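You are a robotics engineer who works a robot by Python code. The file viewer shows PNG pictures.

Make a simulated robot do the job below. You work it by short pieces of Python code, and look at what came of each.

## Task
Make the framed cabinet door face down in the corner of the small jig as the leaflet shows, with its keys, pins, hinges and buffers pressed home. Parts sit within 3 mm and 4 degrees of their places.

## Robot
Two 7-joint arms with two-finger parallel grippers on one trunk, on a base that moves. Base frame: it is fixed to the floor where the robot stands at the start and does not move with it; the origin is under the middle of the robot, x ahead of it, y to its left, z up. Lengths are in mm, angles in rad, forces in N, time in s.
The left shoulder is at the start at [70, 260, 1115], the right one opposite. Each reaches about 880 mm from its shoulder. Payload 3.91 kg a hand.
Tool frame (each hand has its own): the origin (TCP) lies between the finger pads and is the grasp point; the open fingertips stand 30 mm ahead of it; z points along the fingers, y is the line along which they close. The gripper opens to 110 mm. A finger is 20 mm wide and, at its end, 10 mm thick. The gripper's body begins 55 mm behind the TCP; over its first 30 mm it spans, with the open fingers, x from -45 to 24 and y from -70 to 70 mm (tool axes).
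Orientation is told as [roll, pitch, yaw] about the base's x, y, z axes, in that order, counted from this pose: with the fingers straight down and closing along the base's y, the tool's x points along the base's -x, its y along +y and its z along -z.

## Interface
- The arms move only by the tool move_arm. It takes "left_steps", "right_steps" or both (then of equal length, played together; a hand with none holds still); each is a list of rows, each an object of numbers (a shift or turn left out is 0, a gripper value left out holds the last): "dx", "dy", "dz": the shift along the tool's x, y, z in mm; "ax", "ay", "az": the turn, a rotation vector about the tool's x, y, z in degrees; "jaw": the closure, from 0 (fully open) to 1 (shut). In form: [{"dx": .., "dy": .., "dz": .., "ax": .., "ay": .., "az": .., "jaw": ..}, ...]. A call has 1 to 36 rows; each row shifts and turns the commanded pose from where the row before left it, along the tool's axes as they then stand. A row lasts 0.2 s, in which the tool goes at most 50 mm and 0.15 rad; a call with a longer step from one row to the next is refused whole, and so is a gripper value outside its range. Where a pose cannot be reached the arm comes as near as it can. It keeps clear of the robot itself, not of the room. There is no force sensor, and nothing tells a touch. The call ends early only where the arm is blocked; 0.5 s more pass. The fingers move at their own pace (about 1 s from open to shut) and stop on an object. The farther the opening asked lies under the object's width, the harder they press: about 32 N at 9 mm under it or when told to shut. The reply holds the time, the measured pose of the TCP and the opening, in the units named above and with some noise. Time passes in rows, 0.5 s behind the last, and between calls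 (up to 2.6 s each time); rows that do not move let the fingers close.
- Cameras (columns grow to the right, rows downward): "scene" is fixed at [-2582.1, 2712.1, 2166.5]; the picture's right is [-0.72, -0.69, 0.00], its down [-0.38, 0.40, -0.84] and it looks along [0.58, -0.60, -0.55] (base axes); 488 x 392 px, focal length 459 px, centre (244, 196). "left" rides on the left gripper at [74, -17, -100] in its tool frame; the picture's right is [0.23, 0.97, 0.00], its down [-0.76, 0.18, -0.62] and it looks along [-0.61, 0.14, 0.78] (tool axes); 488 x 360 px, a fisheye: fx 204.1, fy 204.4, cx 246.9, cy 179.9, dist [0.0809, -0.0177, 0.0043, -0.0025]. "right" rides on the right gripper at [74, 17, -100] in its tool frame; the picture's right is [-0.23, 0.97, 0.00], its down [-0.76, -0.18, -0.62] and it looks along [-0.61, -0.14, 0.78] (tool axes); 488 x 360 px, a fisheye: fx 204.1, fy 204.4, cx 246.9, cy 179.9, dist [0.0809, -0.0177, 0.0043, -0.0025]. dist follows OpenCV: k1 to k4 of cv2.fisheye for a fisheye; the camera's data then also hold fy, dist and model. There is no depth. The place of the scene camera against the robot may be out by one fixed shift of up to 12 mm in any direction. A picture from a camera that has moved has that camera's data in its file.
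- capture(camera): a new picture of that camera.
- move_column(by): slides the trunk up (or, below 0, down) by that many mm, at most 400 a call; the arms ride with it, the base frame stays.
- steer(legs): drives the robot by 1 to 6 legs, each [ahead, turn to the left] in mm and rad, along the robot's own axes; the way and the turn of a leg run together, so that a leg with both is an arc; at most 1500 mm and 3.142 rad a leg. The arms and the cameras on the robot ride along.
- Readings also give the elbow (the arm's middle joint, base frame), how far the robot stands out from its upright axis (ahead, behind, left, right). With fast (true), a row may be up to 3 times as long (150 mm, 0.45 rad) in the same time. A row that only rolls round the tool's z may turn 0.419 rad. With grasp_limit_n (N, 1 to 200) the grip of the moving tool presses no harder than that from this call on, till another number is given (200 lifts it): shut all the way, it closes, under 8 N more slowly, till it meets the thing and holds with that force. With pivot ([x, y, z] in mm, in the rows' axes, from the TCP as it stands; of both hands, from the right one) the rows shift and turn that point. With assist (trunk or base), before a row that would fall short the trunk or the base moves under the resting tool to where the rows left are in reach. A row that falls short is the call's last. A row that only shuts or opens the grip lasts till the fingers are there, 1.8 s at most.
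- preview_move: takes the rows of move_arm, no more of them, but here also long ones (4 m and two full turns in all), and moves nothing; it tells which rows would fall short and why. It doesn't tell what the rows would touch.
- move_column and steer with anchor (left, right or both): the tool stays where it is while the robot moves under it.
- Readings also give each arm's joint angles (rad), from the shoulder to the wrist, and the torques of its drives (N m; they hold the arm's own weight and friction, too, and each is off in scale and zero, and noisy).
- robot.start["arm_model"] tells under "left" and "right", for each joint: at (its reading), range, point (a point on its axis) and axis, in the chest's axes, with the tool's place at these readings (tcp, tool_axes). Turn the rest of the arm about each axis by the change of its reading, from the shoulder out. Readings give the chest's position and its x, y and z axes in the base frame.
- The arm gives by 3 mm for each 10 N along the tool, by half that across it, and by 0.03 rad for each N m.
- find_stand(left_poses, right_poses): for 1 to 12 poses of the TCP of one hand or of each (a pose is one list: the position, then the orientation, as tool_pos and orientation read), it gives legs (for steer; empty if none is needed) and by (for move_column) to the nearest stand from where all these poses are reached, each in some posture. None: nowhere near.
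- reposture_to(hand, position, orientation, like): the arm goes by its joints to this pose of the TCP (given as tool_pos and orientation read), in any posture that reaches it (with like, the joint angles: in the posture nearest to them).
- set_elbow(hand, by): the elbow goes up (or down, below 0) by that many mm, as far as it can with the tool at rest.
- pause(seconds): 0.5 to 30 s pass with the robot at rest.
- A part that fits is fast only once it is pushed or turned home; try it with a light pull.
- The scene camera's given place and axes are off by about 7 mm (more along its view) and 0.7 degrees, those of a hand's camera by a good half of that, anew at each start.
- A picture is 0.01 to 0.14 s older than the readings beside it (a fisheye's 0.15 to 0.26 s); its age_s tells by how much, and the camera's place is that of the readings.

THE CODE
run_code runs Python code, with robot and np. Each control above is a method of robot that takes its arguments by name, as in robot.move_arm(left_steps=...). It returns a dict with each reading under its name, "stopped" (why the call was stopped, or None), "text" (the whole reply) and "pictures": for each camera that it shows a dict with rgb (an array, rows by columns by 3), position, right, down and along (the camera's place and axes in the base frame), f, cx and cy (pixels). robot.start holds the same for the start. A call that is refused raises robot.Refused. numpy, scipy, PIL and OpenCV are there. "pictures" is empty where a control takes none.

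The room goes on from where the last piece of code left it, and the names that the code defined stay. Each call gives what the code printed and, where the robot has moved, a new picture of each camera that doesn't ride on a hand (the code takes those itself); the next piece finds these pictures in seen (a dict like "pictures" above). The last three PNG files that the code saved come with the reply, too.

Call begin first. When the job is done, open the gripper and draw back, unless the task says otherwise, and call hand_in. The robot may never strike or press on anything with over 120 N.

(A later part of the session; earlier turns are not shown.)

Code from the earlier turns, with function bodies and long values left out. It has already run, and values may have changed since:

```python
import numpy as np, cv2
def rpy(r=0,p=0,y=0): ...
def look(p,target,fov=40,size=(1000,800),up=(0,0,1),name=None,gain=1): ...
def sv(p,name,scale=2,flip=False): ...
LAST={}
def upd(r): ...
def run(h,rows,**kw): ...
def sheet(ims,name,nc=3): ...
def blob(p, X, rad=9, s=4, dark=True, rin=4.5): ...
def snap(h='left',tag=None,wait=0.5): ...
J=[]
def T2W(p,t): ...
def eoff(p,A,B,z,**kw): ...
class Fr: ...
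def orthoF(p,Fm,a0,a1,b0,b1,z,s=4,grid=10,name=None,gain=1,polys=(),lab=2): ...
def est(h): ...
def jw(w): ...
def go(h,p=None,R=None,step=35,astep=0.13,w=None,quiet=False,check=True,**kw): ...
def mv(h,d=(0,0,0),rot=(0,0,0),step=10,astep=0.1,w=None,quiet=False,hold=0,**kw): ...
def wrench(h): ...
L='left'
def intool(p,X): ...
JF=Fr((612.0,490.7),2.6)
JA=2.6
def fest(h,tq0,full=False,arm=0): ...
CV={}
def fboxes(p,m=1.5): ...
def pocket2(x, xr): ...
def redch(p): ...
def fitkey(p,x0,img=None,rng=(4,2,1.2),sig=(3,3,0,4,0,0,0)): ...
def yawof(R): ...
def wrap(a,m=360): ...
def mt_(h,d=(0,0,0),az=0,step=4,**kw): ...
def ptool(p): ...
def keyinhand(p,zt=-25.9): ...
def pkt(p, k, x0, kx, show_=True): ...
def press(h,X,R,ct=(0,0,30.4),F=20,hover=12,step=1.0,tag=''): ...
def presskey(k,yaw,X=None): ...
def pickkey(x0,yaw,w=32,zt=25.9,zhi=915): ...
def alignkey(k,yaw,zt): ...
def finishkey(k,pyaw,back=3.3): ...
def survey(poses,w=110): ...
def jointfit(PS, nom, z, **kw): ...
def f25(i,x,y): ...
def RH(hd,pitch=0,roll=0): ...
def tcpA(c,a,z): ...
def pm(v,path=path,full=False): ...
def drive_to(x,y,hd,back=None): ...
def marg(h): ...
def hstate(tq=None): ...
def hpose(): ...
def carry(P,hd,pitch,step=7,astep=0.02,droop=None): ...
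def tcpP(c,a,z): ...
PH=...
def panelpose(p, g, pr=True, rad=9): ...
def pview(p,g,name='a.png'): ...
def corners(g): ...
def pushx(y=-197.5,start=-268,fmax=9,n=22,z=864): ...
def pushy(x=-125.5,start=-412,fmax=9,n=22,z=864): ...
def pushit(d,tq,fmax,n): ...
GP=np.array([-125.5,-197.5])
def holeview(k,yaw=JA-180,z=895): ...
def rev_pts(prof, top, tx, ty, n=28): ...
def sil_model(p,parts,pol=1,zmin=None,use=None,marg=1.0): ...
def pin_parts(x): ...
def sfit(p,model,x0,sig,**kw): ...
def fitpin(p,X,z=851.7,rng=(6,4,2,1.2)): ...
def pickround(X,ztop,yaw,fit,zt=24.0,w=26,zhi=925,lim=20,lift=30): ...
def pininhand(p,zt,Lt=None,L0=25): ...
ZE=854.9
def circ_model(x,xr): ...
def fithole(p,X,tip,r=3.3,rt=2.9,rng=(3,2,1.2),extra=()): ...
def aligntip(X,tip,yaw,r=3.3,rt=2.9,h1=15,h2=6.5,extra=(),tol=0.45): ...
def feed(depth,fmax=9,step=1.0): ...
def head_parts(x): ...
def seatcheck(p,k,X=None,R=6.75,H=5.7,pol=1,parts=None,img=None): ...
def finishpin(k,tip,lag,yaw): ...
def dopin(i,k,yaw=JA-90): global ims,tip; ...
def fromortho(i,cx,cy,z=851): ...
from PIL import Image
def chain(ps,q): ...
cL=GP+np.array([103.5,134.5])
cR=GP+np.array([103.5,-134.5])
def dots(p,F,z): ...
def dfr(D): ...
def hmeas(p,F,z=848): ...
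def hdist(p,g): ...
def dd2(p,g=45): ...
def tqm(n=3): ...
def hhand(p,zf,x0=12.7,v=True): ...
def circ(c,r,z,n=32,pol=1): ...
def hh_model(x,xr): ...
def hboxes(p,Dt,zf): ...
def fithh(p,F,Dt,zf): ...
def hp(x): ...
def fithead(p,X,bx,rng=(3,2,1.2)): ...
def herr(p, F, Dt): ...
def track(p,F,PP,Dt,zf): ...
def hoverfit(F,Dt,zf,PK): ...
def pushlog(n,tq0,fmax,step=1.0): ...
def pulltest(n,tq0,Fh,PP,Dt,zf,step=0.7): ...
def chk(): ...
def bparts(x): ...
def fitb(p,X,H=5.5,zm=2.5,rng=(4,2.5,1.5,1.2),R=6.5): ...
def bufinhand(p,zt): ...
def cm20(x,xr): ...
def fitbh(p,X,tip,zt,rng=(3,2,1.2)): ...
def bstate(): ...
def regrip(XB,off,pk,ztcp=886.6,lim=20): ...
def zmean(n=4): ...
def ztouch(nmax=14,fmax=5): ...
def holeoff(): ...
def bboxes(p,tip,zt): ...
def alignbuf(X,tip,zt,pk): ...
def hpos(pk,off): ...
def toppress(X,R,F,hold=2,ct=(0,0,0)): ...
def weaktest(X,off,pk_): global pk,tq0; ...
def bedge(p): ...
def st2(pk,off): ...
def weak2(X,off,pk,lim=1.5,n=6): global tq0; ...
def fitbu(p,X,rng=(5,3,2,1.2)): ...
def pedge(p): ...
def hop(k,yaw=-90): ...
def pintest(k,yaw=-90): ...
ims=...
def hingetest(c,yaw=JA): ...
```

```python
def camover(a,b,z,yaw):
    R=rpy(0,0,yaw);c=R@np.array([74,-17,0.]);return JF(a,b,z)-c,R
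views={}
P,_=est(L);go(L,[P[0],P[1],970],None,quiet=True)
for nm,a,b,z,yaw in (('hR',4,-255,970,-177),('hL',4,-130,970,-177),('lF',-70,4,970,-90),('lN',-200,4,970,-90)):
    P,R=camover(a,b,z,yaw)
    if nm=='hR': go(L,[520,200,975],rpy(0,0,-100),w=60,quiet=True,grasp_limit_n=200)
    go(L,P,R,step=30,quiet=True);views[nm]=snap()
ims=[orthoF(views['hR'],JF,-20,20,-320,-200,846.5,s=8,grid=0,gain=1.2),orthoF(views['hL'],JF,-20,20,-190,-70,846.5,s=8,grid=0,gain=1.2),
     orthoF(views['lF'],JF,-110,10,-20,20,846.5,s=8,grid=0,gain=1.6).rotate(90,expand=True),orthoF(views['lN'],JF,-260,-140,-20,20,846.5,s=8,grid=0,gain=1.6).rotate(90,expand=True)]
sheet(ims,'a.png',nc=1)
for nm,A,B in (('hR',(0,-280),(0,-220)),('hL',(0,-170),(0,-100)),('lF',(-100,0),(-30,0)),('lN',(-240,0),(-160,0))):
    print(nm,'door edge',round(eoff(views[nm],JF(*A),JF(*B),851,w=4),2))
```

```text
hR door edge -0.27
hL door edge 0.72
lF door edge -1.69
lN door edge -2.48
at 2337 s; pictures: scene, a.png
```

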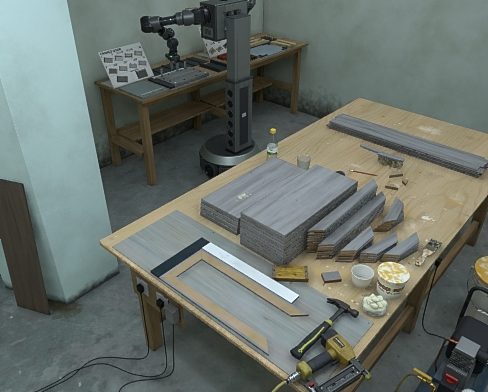

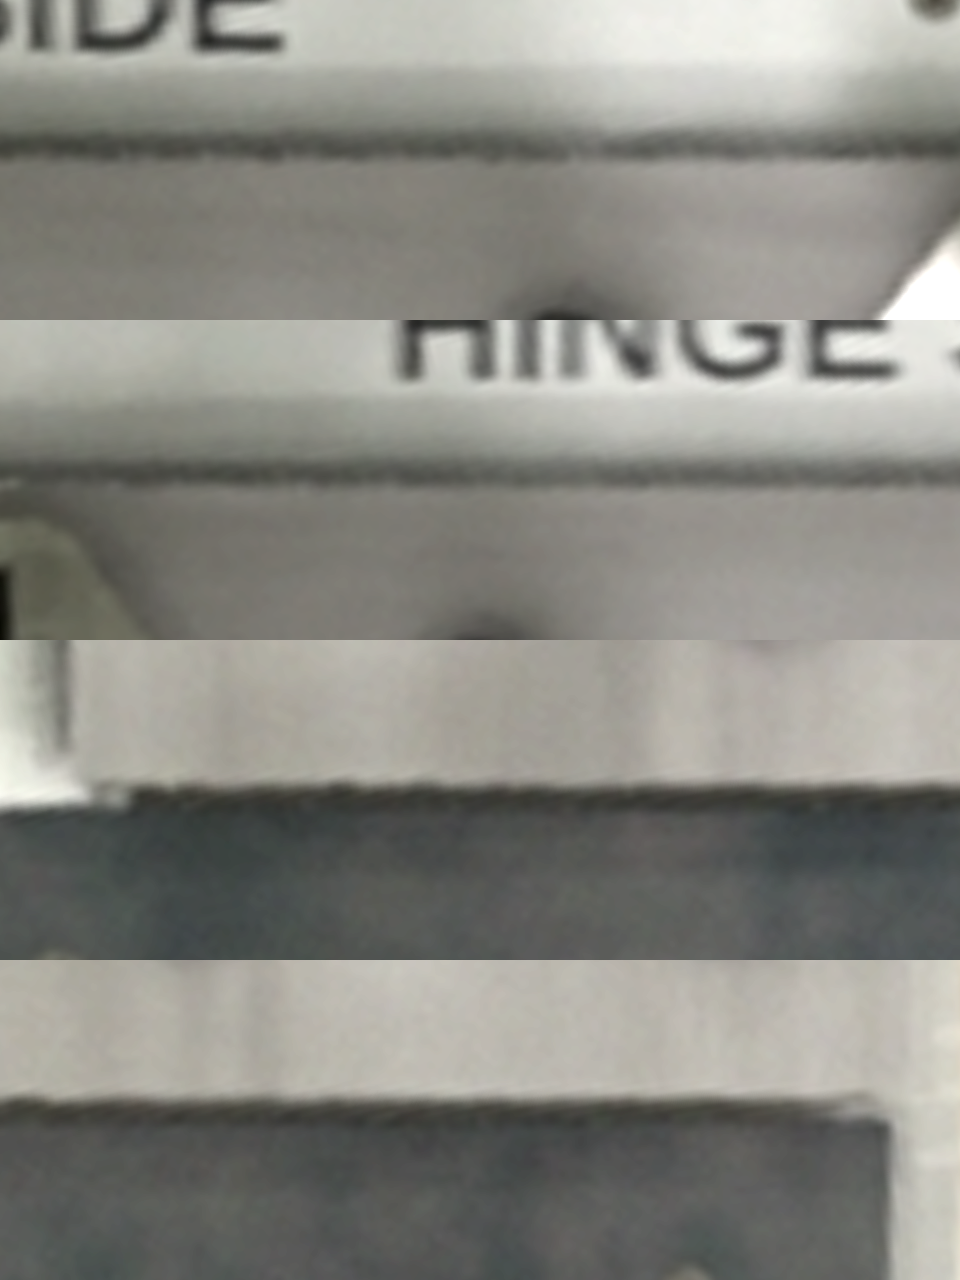

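```python
def ispic(v): return isinstance(v,dict) and 'rgb' in v and 'position' in v and 'TP' in v
found=[]
for k,v in list(globals().items()):
    if ispic(v): found.append((k,v))
    elif isinstance(v,dict) and k not in('__builtins__',):
        for k2,v2 in list(v.items()):
            if ispic(v2): found.append((k+'['+str(k2)+']',v2))
    elif isinstance(v,list):
        for i,v2 in enumerate(v[:60]):
            if ispic(v2): found.append((k+'['+str(i)+']',v2))
for k,v in found: print(k,JF.inv(v['position']).round(0),round(v['position'][2]),round(yawof(v['TR'])),end=' ; ')
import json
print(open('pics/020_left.json').read()[:900])
```

```text
p [-178. -299.] 988 -90 ; SV[c1] [-75. -16.] 1001 -87 ; SV[f1] [ -78. -173.] 1063 -177 ; SV[pa1] [-477. -697.] 875 92 ; SV[pa2] [-477. -696.] 841 93 ; pp [-48. 188.] 988 -10 ; p2 [45. 65.] 941 -133 ; J[0] [-87. -52.] 1034 0 ; J[1] [-44.  23.] 1033 -90 ; J[2] [ 17. -53.] 1041 180 ; T[0] [ -9. 162.] 1062 -150 ; T[1] [-98. 247.] 1060 -90 ; T[2] [-144.  308.] 1032 -90 ; T[3] [-238.  194.] 1023 0 ; T[4] [-149.  220.] 1036 0 ; Ps[0] [-87. -52.] 1034 0 ; Ps[1] [-44.  23.] 1033 -90 ; Ps[2] [ 17. -53.] 1041 180 ; CV[FR] [ -14. -334.] 994 -132 ; CV[NR] [-214. -335.] 995 -132 ; CV[NL] [-214.    9.] 994 -132 ; CV[FL] [-13.  10.] 996 -132 ; K[0] [-223.  192.] 1011 -87 ; K[1] [-259.  102.] 1004 2 ; K[2] [-295.  114.] 940 3 ; FS[0] [ -97. -285.] 1031 -177 ; FS[1] [ -37. -285.] 1041 -177 ; FS[2] [-140. -225.] 1032 -88 ; FS[3] [-143.  -97.] 1052 -87 ; FS[4] [-95. -82.] 1031 -177 ; FS[5] [-27. -85.] 1042 -177 ; PN[0] [-165.  191.] 1005 -90 ; PN[1] [-228.  133.] 1002 0 ; PN[2] [-303.  137.] 926 0 ; HS[0] [-189.  142.] 921 0 ; HS[1] [-96. 156.] 1070 0 ; HS[2] [-17. 204.] 1077 -90 ; HS[3] [-15. 284.] 1076 -90 ; HS[4] [ 67. 207.] 1087 -160 ; pA1 [-57.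 183.] 1057 18 ; pA2 [-56. 182.] 1008 18 ; pprev [-57. 183.] 1029 18 ; pb1 [-66. 328.] 1036 -60 ; pb2 [-129.  222.] 1003 14 ; pb3 [-127.  294.] 997 0 ; pb4 [-48. 188.] 988 -10 ; views[hR] [   3. -255.] 1071 -177 ; views[hL] [   1. -130.] 1072 -177 ; views[lF] [-70.   3.] 1070 -90 ; views[lN] [-197.    3.] 1072 -90 ; {"position": [646.0, 628.7, 1069.0], "right": [-0.198, 0.962, -0.1883], "down": [-0.0505, 0.1818, 0.982], "along": [0.979, 0.2039, 0.0126], "f": 204.1, "cx": 246.9, "cy": 179.9, "fy": 204.4, "dist": [0.0809, -0.0177, 0.0043, -0.0025], "model": "fisheye", "age_s": 0.168}
at 2337 s; pictures: none, as the robot has not moved
```

```python
ims=[orthoF(q,JF,-70,30,-25,50,846.5,s=6,grid=10,gain=1.5) for q in (J[1],CV['FL'],views['lF'])]+[orthoF(q,JF,-265,-165,-25,50,846.5,s=6,grid=10,gain=1.5) for q in (J[1],CV['NL'],views['lN'])]
sheet(ims,'a.png',nc=3)
```

```text
at 2337 s; pictures: a.png
```

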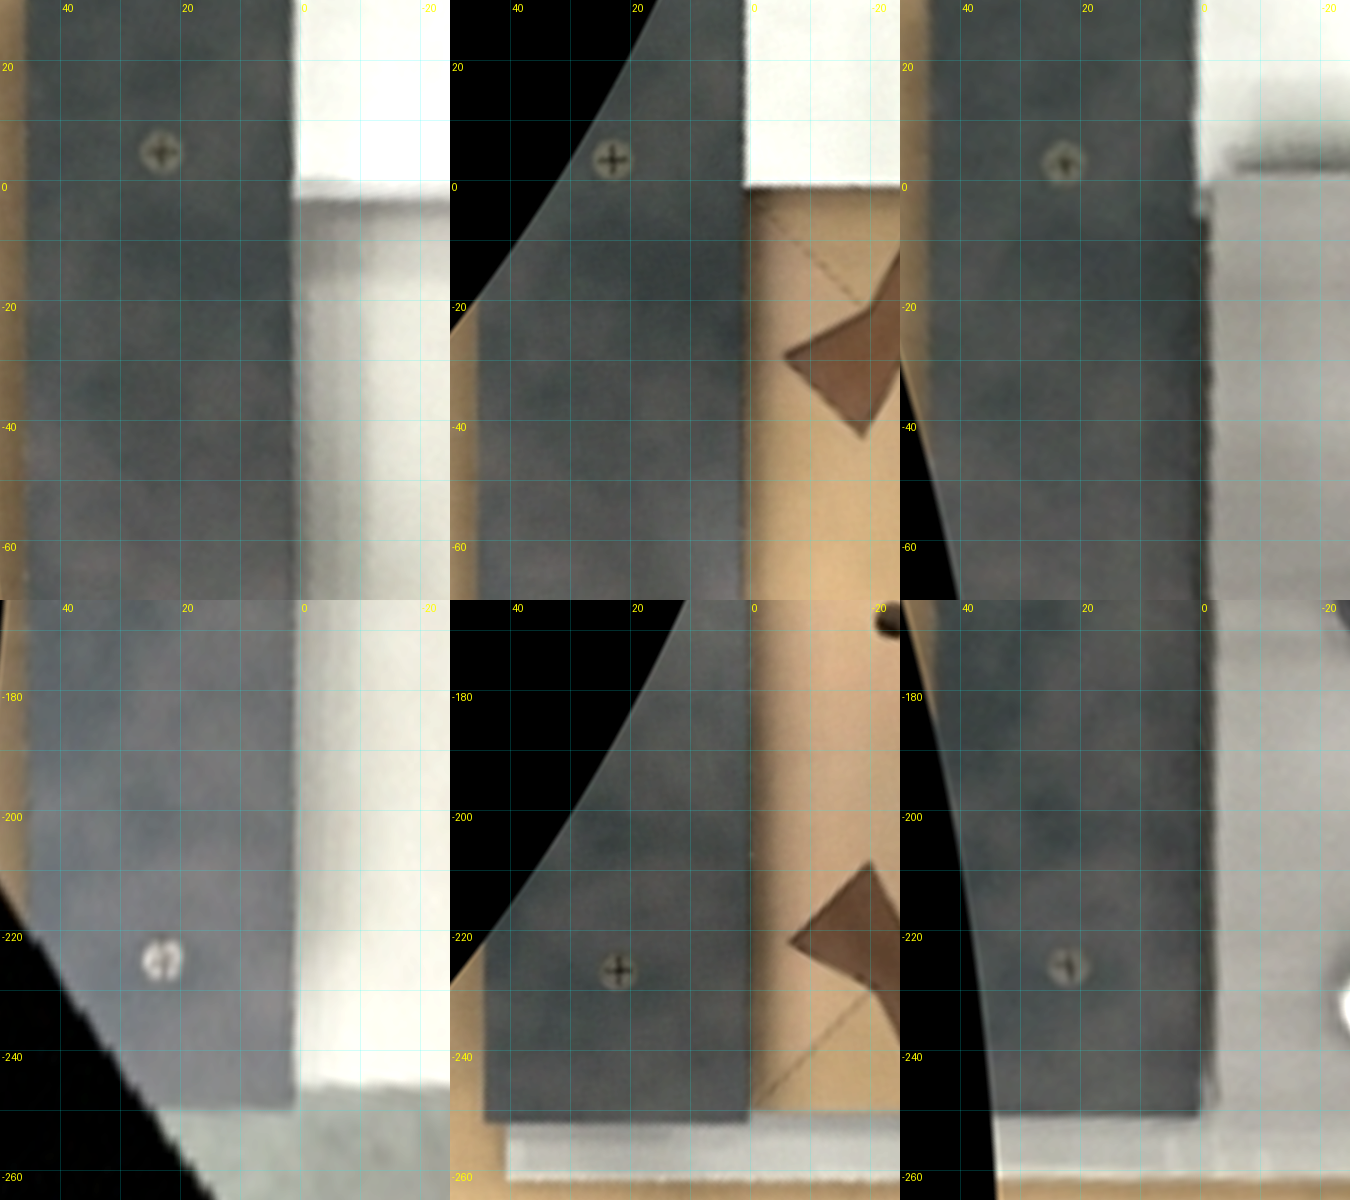

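```python
def nudge(R,A,d,fmax=13,n=26,z=864):
    # A: start (a,b); d: unit direction in jig axes
    P,_=est(L);go(L,[P[0],P[1],975],None,step=15,quiet=True)
    A=np.array(A,float);d=np.array(d,float)
    go(L,JF(*(A-6*d),975),R,w=110,step=30,quiet=True,grasp_limit_n=200);go(L,JF(*(A-6*d),900),R,step=15,quiet=True)
    p=snap();sv(p,'b.png')
    go(L,JF(*(A-5*d),z),R,step=8,quiet=True);go(L,JF(*A,z),R,step=2,quiet=True)
    tq=tqm(2);u=np.r_[JF.M@d,0];t=R.T@u*0.6;out=[];S=[]
    for i in range(n):
        r=run(L,[dict(dx=float(t[0]),dy=float(t[1]),dz=0.)]);F=-fest(L,tq)@u;s=JF.inv(est(L)[0])@np.abs(d);out.append('%.1f/%.0f'%(s,F))
        if r['stopped'] or F>fmax: break
    print(' '.join(out))
    mv(L,-u*(0.2*fmax+7),step=2,quiet=True);mv(L,(0,0,45),step=12,quiet=True)
nudge(rpy(0,0,JA-90),(-125.5,-412),(0,1))
def gapL():
    for nm,a,sa in (('lF',-50,3.5),('lN',-200,-226)):
        P,_=est(L);go(L,[P[0],P[1],975],None,step=15,quiet=True)
        P,R=camover(a,6,970,-90);go(L,P,R,step=30,quiet=True);p=views[nm+'2']=snap()
        s=blob(p,JF(sa,22.5,846.5),rad=7,rin=3.6,dark=False)
        lo,hi=(-75,-30) if nm=='lF' else (-240,-190)
        e=eoff(p,JF(lo,0),JF(hi,0),ZE,w=4);print(nm,'screw',None if s is None else JF.inv(s).round(2),'door edge',round(e,2))
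gapL()
ims=[orthoF(q,JF,-70,30,-25,50,846.5,s=6,grid=10,gain=1.5) for q in (views['lF'],views['lF2'])]+[orthoF(q,JF,-265,-165,-25,50,846.5,s=6,grid=10,gain=1.5) for q in (views['lN'],views['lN2'])]
sheet(ims,'a.png',nc=4)
```

```text
-412.6/-0 -411.6/-0 -410.9/0 -409.4/-0 -410.1/-0 -408.6/-0 -408.6/-0 -408.2/2 -407.6/1 -408.0/4 -407.9/4 -407.9/4 -407.9/5 -407.8/5 -407.3/5 -406.8/5 -406.7/6 -405.8/6 -406.0/7 -405.8/8 -406.1/9 -405.6/11 -405.8/11 -405.9/11 -405.7/13 -405.8/15
lF screw None door edge 0.71
lN screw None door edge 0.6
at 2366 s; pictures: scene, b.png, a.png
```

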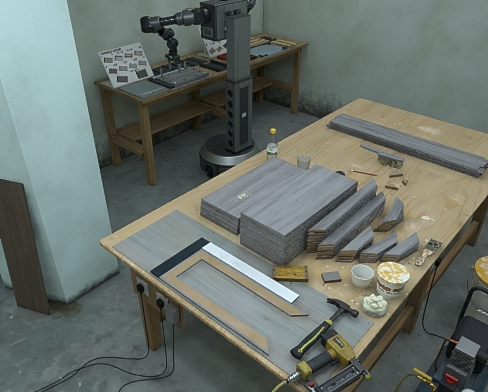

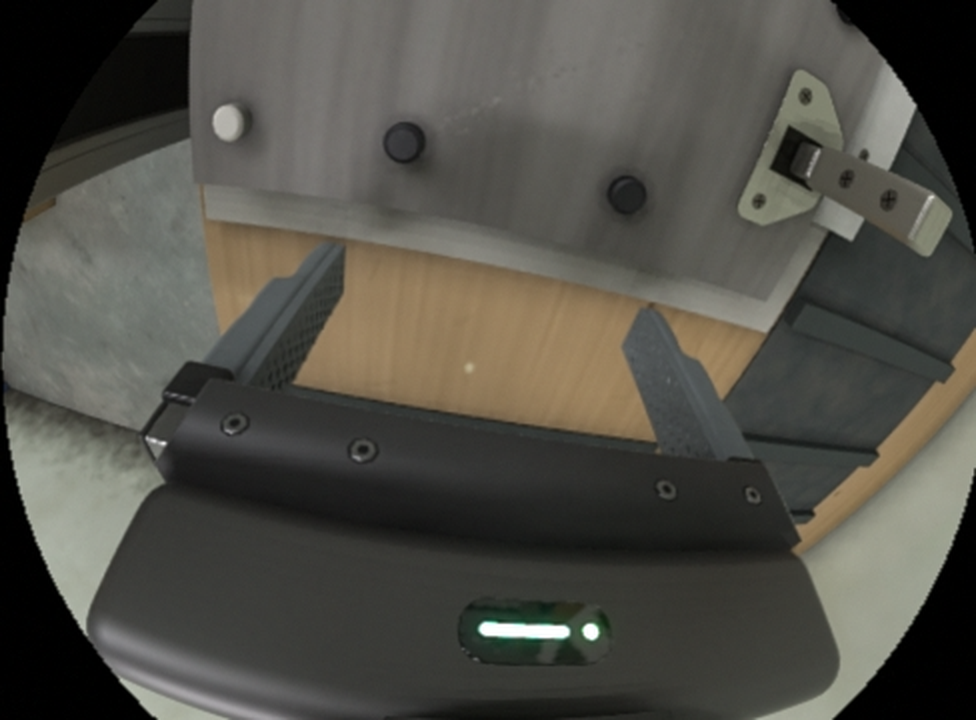

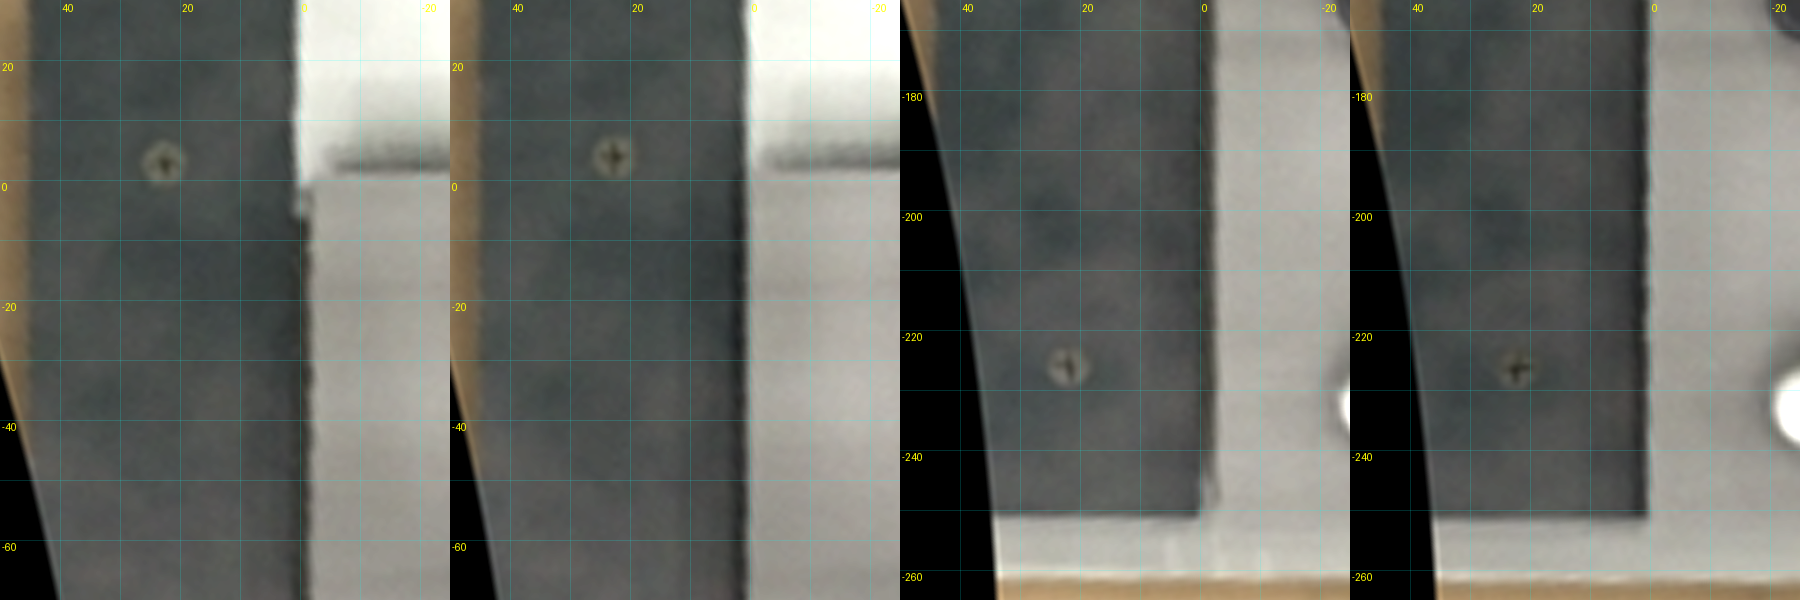

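```python
nudge(rpy(0,0,JA-180),(-268,-197.5),(1,0),fmax=11)
P,_=est(L);go(L,[P[0],P[1],975],None,step=15,quiet=True)
P,R=camover(-12,-280,975,-177);go(L,P,R,step=30,quiet=True);views['hR2']=snap()
P,R=camover(-12,-100,975,-177);go(L,P,R,step=30,quiet=True);views['hL2']=snap()
gapL()
ims=[orthoF(views['hL2'],JF,-40,50,-140,50,846.5,s=5,grid=10,gain=1.1),orthoF(views['hR2'],JF,-40,50,-400,-210,846.5,s=5,grid=10,gain=1.1),orthoF(J[2],JF,-40,50,-140,50,846.5,s=5,grid=10,gain=1.1),orthoF(CV['FR'],JF,-40,50,-400,-210,846.5,s=5,grid=10,gain=1.1)]
sheet(ims,'a.png',nc=2)
sheet([orthoF(views['lF2'],JF,-70,30,-25,50,846.5,s=6,grid=10,gain=1.5),orthoF(views['lN2'],JF,-265,-165,-25,50,846.5,s=6,grid=10,gain=1.5)],'b.png',nc=2)
```

```text
-267.4/0 -267.3/0 -266.3/-0 -265.6/-0 -265.6/-0 -264.3/0 -263.4/-0 -262.6/1 -262.6/1 -262.6/3 -262.4/3 -262.4/3 -262.5/5 -262.5/6 -262.1/8 -261.8/9 -261.9/9 -262.0/10 -262.3/11
lF screw None door edge 1.21
lN screw [-227.73   22.21] door edge 0.44
at 2397 s; pictures: scene, a.png, b.png
```

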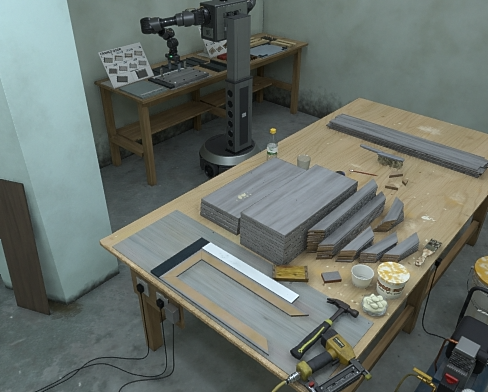

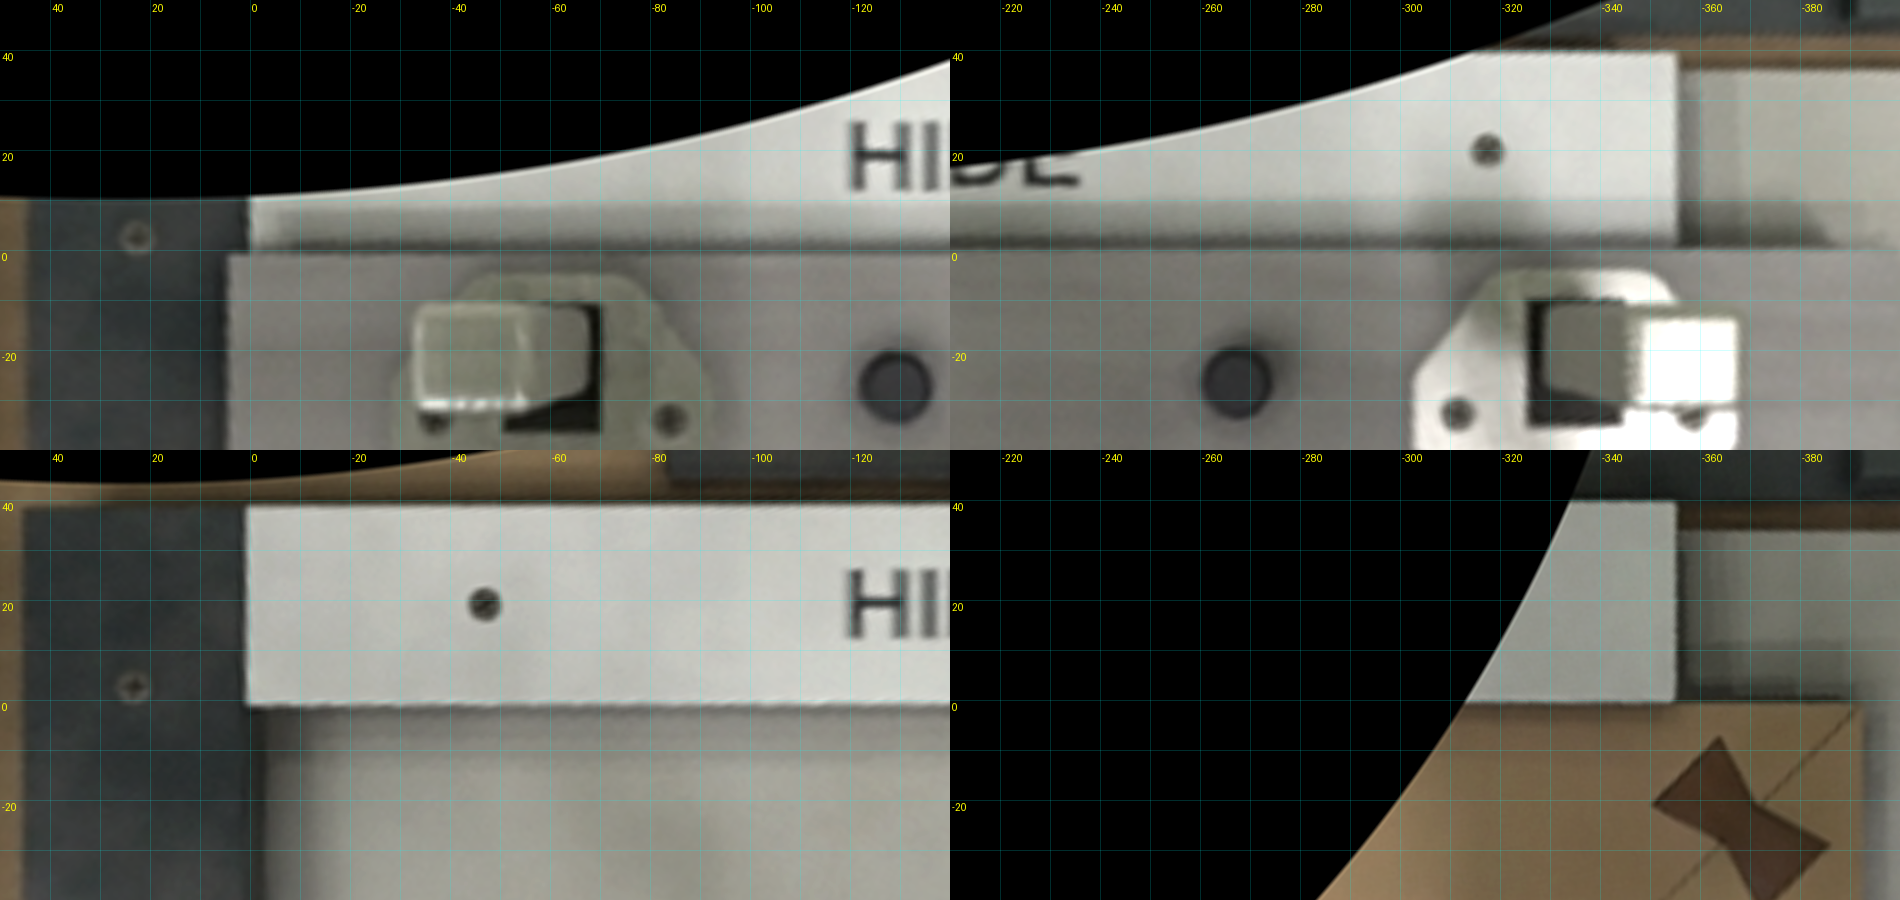

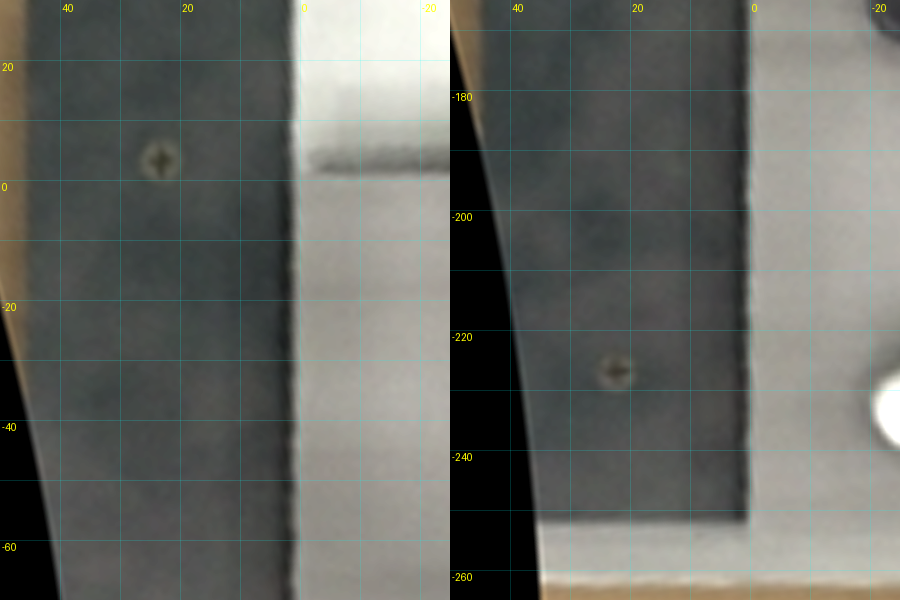

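```python
P,_=est(L);go(L,[P[0],P[1],1000],None,step=15,quiet=True)
go(L,JF(-110,-235,1085),rpy(0,0,-177),w=110,step=30)
p=snap();sv(p,'b.png')
orthoF(p,JF,-280,60,-430,70,ZE,s=2.6,grid=0,gain=1.2,name='a.png')
for k in ('bL','bR'):
    b=blob(p,JF(*(GP+PH[k]),862),rad=12,rin=7,dark=False);print(k,None if b is None else (JF.inv(b)-GP).round(1))
go(L,[470,560,1100],rpy(0,0,-130),step=30)
p=snap();sv(p,'c.png')
```

```text
left [ 512.1  249.5 1084.3] [  -0.17    0.19 -177.03] w 110.1 q [ 1.71  0.38 -1.96  2.24 -1.23 -0.1   0.29] zc 1393.5
bL None
bR [-106.2 -171.8]
left [ 469.   560.6 1098.8] [   0.25   -0.12 -129.99] w 110.1 q [ 1.87  1.35 -2.06  2.2  -1.37 -0.06  0.13] zc 1393.7
at 2405 s; pictures: scene, b.png, a.png, c.png
```

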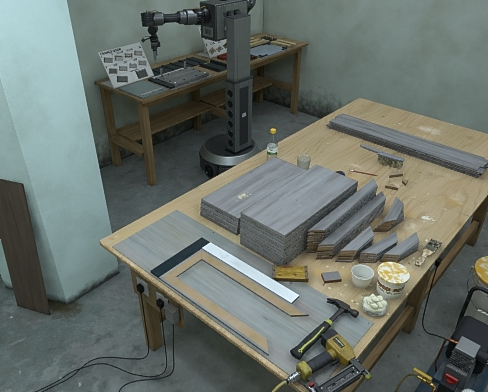

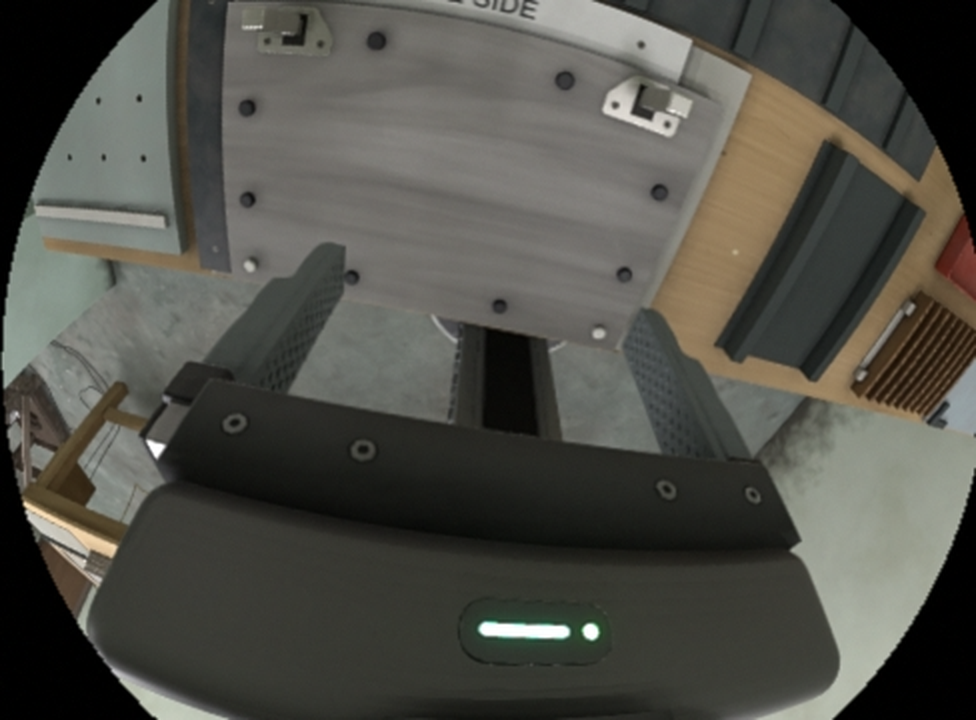

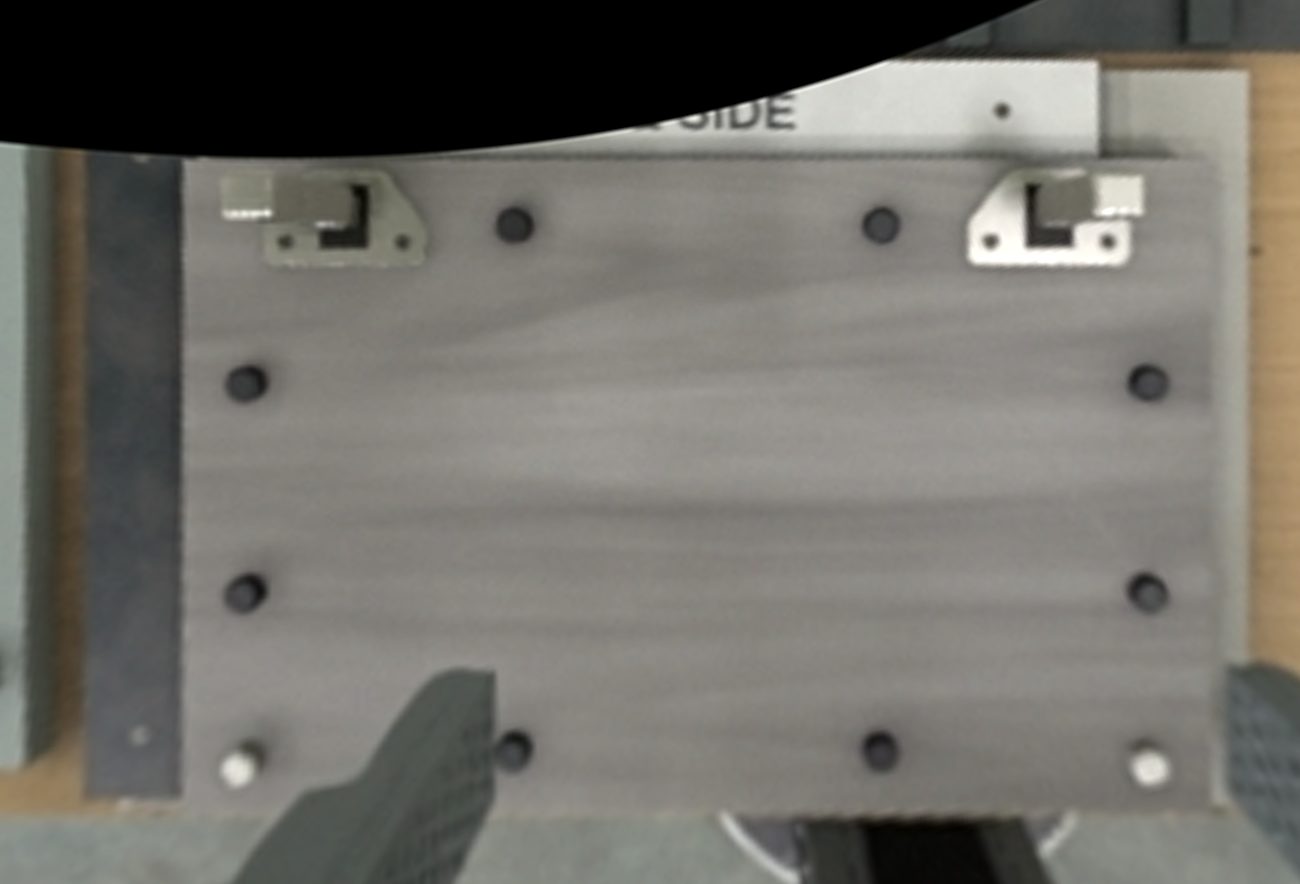

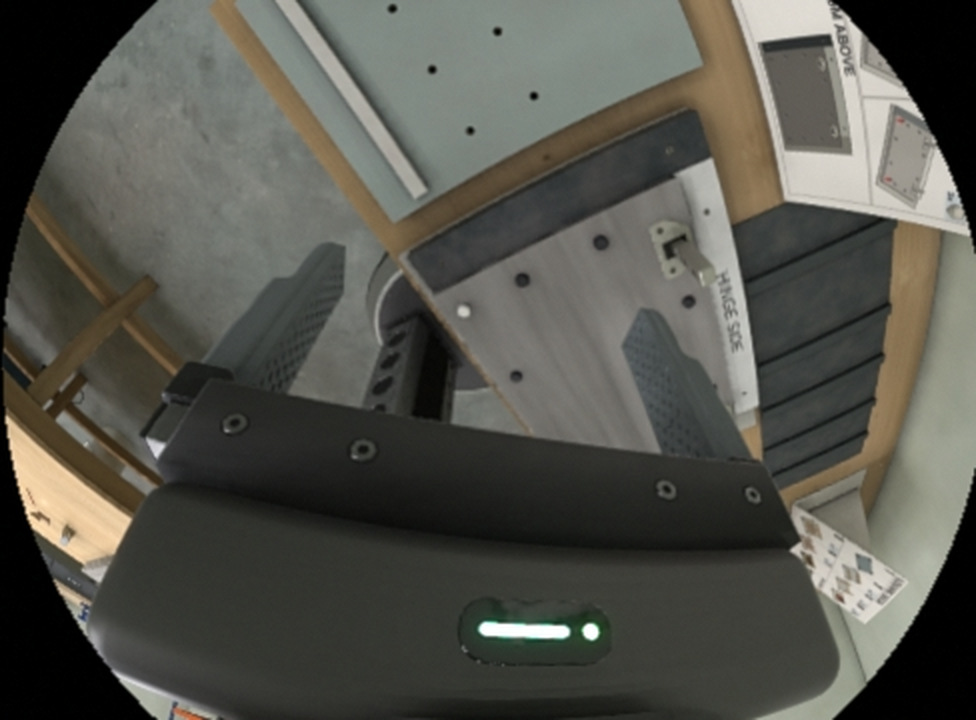

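Request:
hand_in()

```text
Handed in.
```

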